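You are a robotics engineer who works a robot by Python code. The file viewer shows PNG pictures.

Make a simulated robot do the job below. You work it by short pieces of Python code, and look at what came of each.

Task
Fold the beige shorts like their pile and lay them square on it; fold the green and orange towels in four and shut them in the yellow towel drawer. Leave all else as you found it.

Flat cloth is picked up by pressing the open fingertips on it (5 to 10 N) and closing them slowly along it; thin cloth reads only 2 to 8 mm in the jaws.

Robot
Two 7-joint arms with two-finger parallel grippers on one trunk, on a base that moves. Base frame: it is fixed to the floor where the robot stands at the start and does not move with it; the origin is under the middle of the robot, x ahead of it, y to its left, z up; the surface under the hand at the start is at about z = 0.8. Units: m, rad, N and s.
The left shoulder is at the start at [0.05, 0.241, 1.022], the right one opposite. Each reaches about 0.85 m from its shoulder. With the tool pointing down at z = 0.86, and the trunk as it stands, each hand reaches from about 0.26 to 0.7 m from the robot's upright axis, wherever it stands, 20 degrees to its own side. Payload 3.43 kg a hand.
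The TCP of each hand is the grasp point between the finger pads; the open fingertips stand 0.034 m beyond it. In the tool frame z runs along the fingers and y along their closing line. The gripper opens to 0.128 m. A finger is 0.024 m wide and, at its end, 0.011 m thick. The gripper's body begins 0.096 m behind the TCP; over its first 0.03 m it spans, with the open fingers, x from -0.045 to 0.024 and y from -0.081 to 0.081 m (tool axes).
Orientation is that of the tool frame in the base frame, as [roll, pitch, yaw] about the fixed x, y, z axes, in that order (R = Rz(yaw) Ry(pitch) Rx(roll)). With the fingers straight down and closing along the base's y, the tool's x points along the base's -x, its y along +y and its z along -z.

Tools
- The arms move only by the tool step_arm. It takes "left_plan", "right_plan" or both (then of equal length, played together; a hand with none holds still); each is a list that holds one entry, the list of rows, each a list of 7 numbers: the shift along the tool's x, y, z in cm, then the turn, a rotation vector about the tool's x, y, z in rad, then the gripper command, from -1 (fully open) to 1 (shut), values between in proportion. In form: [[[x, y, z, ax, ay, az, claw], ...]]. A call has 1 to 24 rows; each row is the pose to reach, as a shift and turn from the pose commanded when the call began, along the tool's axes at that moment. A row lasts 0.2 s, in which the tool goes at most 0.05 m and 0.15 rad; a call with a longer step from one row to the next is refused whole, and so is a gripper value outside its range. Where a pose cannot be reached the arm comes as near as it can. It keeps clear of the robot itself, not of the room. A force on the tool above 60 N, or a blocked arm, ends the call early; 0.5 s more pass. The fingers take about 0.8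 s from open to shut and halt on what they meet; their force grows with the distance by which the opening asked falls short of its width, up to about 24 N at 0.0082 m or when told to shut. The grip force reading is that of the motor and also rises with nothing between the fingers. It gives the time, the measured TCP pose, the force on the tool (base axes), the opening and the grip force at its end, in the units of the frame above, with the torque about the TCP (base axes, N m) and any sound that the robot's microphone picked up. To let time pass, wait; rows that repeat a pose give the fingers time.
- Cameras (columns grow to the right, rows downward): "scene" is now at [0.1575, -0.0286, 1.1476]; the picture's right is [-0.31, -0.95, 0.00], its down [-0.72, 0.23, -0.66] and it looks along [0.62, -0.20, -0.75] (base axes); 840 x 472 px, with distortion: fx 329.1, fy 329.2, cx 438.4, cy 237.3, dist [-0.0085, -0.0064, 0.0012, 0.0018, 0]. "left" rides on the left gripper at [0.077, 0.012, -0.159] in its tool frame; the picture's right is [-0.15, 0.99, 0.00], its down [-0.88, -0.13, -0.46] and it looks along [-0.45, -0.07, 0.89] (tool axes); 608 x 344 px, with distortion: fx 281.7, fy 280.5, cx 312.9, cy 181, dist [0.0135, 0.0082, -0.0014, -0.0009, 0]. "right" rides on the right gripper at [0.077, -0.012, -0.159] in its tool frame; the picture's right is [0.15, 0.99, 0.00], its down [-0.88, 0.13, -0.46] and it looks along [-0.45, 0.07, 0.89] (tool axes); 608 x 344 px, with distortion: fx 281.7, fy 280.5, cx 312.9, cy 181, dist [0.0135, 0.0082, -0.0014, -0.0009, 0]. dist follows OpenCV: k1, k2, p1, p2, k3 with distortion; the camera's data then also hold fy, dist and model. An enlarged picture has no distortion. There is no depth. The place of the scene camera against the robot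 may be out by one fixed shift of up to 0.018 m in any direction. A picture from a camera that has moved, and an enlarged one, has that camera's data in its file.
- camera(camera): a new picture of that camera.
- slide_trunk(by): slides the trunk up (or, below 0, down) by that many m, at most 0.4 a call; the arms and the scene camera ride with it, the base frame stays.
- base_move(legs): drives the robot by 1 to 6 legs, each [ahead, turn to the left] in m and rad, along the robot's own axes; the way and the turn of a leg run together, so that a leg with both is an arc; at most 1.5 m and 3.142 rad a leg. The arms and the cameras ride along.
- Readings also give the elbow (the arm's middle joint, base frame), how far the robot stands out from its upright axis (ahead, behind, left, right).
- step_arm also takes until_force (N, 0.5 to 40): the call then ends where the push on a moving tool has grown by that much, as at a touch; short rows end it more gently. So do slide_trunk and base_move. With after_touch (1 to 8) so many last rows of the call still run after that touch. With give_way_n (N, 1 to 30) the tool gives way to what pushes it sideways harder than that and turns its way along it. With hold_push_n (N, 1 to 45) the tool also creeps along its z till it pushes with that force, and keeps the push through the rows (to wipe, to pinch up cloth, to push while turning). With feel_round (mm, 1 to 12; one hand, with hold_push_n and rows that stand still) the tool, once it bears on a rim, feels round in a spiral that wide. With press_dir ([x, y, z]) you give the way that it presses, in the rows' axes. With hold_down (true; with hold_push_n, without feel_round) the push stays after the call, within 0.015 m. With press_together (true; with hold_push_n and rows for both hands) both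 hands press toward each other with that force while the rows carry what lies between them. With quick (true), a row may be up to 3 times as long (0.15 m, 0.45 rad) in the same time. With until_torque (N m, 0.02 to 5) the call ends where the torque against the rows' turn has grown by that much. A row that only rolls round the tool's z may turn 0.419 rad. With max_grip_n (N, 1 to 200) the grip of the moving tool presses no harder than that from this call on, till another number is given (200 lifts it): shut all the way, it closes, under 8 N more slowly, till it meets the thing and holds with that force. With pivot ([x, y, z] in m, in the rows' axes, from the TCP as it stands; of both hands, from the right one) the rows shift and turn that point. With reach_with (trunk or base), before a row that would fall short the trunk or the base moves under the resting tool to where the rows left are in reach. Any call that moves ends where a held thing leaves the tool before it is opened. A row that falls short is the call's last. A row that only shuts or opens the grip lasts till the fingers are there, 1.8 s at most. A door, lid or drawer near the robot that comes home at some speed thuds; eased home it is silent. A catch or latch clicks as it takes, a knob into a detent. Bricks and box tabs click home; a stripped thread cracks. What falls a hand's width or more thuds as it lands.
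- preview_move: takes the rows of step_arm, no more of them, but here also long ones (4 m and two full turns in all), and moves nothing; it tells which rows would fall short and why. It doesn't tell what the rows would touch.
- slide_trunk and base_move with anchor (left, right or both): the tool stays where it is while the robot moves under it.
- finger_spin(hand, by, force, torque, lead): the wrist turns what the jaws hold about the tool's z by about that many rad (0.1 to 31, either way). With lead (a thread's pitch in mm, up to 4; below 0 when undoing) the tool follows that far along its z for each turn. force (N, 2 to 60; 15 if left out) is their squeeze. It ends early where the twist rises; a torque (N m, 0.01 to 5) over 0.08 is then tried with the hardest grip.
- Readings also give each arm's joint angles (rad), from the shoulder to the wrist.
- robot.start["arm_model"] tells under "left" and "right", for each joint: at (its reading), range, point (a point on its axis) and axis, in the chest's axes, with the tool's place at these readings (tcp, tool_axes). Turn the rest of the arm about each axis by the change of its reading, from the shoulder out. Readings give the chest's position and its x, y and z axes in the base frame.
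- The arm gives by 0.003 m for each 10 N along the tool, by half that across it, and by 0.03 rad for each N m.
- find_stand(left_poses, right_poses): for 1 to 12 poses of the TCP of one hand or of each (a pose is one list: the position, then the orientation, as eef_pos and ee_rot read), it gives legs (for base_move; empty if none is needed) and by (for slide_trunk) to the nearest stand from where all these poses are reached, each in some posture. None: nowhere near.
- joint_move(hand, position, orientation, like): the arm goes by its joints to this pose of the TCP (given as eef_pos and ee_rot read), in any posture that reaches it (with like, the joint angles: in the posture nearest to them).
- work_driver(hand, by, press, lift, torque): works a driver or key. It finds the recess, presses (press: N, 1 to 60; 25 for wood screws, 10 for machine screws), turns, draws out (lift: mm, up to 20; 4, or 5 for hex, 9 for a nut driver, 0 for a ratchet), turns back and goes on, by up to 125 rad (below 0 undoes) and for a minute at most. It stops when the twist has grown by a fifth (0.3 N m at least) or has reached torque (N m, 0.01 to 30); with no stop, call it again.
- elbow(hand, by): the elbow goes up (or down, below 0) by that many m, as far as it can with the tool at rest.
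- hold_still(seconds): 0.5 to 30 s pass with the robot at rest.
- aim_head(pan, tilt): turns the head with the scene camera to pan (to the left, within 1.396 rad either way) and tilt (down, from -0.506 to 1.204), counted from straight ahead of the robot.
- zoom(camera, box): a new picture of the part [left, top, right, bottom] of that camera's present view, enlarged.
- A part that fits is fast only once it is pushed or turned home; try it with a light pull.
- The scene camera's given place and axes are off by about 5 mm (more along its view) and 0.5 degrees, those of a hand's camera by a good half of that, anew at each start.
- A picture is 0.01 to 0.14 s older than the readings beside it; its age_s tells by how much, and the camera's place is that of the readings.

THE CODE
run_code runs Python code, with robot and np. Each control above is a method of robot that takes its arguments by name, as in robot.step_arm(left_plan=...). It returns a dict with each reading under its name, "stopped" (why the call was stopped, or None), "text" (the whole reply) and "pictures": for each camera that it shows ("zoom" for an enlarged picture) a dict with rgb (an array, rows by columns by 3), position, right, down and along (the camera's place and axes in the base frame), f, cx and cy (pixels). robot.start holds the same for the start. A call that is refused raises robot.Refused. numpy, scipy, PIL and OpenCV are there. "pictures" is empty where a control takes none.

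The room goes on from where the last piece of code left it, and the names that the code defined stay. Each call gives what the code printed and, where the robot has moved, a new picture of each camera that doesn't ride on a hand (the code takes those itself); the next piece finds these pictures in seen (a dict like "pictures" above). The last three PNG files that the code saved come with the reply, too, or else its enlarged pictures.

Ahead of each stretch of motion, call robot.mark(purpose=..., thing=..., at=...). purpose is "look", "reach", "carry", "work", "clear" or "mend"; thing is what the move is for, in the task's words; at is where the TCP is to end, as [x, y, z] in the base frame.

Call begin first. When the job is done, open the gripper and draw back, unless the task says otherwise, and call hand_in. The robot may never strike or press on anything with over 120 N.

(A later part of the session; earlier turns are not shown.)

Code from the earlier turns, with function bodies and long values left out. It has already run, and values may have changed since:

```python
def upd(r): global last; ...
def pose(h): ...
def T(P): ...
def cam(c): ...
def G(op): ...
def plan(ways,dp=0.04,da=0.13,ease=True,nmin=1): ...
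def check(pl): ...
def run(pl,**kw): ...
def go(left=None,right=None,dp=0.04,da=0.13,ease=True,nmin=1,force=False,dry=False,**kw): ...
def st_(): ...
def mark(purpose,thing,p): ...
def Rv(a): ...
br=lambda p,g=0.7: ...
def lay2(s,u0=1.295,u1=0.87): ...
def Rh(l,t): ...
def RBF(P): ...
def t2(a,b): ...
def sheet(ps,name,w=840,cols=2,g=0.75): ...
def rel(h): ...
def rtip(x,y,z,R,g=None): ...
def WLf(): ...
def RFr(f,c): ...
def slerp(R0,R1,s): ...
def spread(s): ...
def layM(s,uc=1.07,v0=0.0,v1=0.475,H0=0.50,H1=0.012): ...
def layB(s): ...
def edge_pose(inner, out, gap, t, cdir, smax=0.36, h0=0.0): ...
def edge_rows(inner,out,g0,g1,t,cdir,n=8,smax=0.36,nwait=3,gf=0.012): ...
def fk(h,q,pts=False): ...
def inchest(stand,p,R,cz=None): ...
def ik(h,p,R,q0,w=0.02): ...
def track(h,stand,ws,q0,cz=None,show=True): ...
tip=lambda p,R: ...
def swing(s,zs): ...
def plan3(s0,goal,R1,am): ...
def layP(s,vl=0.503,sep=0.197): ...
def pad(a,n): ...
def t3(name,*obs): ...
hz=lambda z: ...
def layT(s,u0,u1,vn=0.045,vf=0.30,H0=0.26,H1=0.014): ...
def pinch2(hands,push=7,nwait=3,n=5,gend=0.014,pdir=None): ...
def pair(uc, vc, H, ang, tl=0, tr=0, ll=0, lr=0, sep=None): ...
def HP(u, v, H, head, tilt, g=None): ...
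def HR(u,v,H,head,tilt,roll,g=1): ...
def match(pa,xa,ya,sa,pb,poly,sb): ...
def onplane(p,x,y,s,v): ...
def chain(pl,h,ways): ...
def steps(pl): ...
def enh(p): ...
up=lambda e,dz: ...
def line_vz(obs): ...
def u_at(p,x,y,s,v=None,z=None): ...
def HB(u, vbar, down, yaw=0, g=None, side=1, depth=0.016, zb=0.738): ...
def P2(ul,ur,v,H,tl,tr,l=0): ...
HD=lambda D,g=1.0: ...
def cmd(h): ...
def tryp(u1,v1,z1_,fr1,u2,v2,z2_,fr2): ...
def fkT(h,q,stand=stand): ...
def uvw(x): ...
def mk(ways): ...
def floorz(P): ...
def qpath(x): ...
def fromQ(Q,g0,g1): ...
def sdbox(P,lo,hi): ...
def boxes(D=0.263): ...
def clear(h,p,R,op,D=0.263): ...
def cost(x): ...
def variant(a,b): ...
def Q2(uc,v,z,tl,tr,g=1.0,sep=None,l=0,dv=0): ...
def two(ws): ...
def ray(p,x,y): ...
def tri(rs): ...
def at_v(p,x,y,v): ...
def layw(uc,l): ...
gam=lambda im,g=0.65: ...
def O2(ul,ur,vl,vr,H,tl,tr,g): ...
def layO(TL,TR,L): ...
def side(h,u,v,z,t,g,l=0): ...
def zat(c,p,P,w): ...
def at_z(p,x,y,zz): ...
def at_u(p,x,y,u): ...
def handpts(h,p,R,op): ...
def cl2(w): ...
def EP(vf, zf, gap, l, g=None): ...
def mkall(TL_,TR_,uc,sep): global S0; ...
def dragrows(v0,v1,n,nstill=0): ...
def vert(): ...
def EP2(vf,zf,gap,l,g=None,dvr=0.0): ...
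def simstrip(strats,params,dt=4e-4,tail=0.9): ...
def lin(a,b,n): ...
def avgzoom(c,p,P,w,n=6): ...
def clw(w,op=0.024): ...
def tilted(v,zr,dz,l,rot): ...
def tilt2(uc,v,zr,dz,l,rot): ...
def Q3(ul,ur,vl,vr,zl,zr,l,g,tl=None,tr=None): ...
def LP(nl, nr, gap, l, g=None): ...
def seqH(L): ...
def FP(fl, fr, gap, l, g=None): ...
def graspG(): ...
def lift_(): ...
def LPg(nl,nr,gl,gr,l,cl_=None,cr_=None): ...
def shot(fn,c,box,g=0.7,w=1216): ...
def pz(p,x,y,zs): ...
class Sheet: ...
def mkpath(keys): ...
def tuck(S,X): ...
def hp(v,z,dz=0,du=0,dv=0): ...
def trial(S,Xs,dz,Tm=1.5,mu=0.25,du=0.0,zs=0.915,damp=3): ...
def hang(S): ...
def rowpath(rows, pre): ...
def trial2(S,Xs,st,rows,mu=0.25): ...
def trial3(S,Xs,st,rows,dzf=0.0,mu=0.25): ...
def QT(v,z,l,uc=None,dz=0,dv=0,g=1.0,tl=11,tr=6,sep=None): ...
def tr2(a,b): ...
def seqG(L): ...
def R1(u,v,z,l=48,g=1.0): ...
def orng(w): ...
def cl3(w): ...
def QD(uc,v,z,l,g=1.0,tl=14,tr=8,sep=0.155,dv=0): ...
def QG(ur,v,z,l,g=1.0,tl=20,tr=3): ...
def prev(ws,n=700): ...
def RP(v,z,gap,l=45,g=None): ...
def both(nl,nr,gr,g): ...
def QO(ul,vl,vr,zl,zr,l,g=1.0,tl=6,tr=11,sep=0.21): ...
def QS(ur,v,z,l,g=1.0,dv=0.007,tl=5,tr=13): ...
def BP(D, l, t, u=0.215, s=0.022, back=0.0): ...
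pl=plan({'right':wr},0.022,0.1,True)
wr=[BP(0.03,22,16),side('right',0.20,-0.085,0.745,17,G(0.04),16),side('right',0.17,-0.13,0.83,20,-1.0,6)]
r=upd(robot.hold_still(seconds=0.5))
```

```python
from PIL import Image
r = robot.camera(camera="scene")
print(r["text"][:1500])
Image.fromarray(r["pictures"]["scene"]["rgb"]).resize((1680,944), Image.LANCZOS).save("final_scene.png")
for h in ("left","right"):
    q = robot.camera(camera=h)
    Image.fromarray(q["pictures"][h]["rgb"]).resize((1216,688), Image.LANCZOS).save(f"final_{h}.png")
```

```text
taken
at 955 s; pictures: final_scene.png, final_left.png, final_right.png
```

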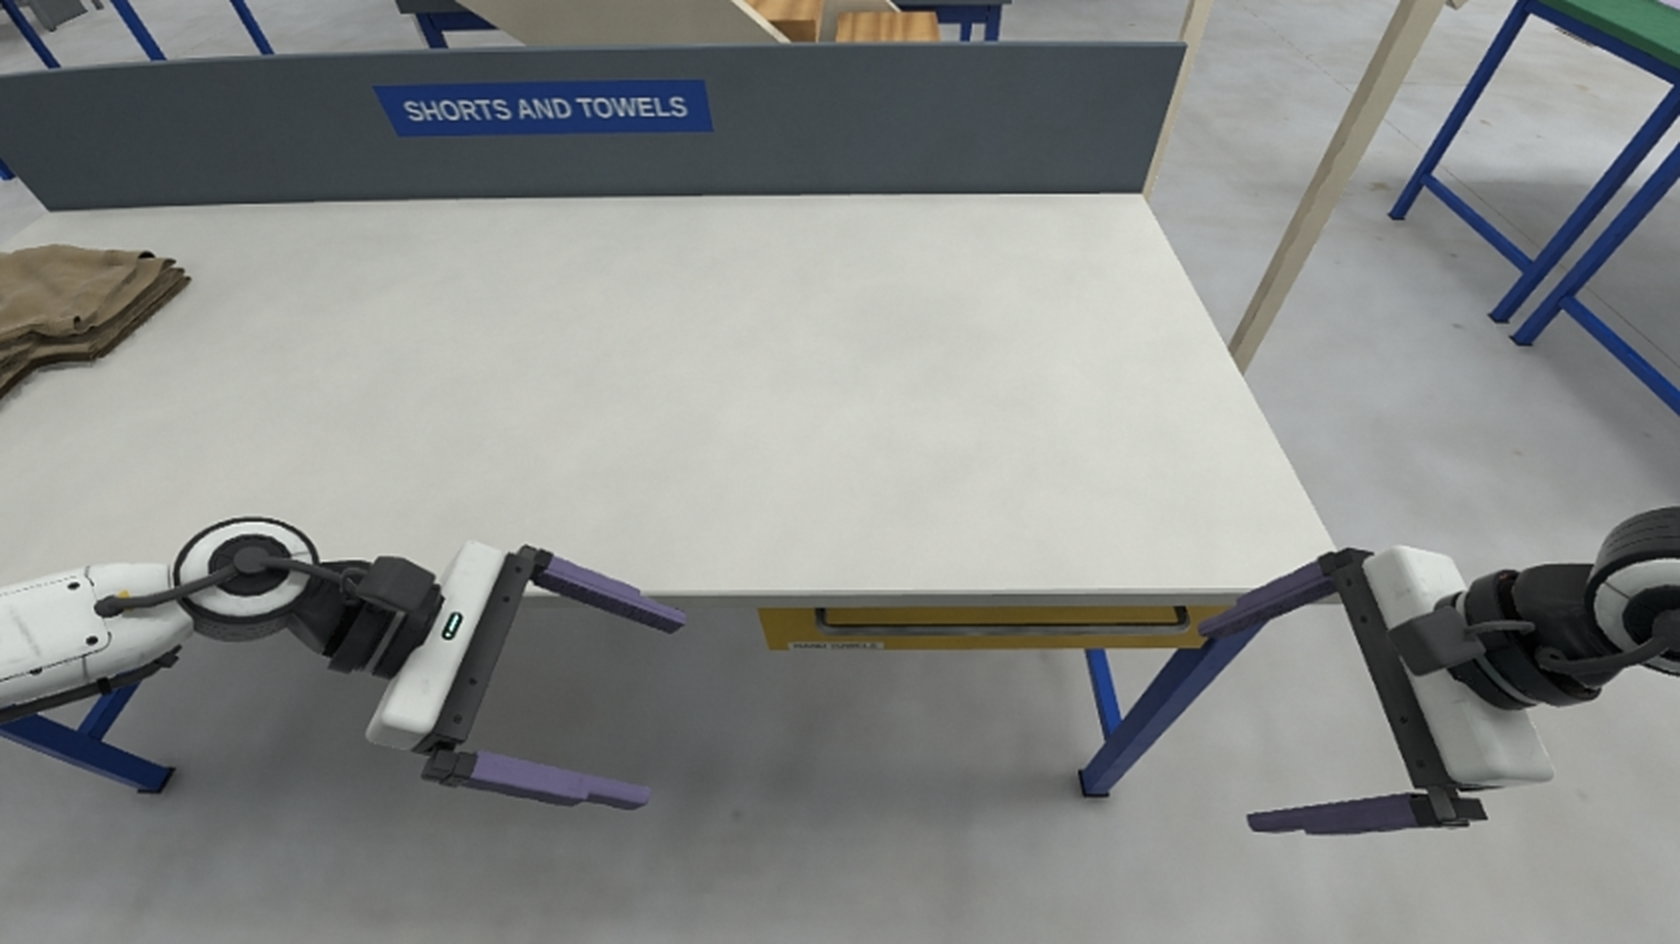

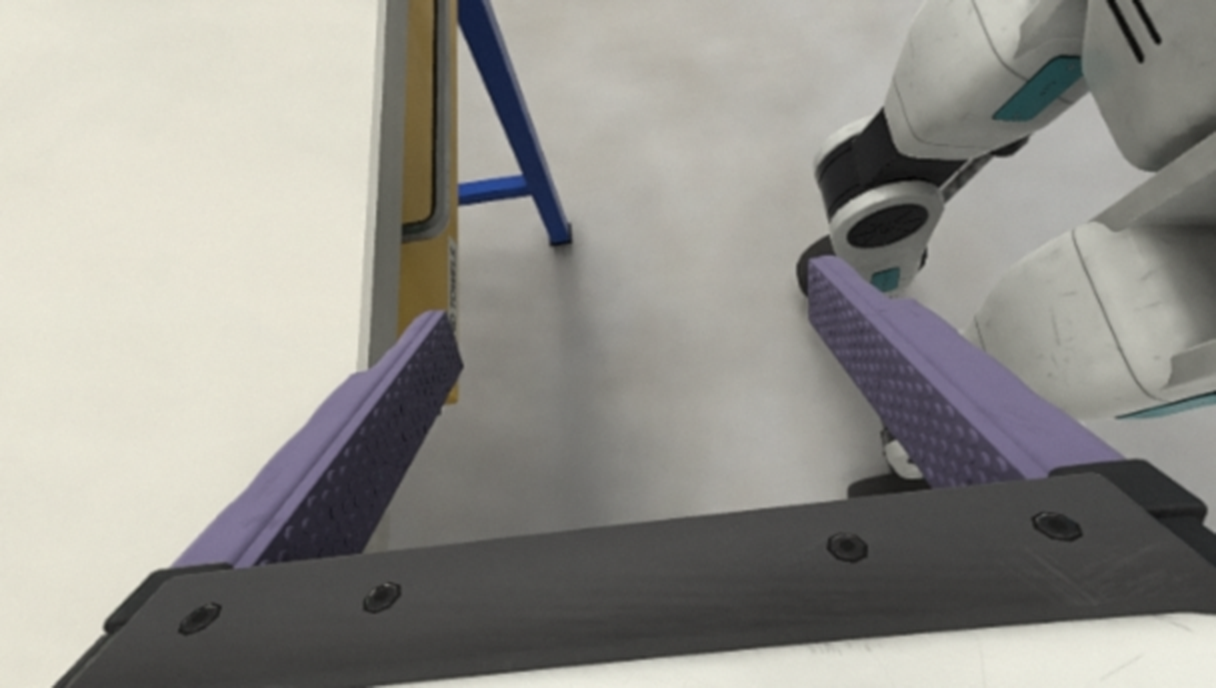

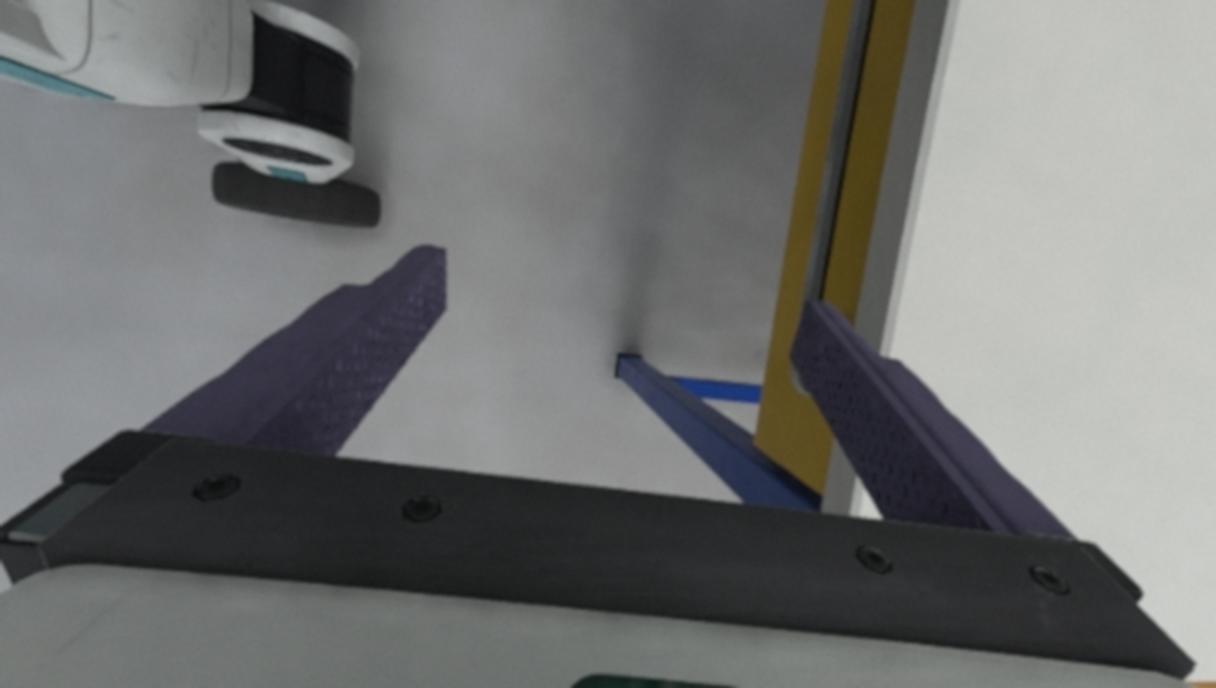

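Request:
hand_in()

```text
Handed in.
```

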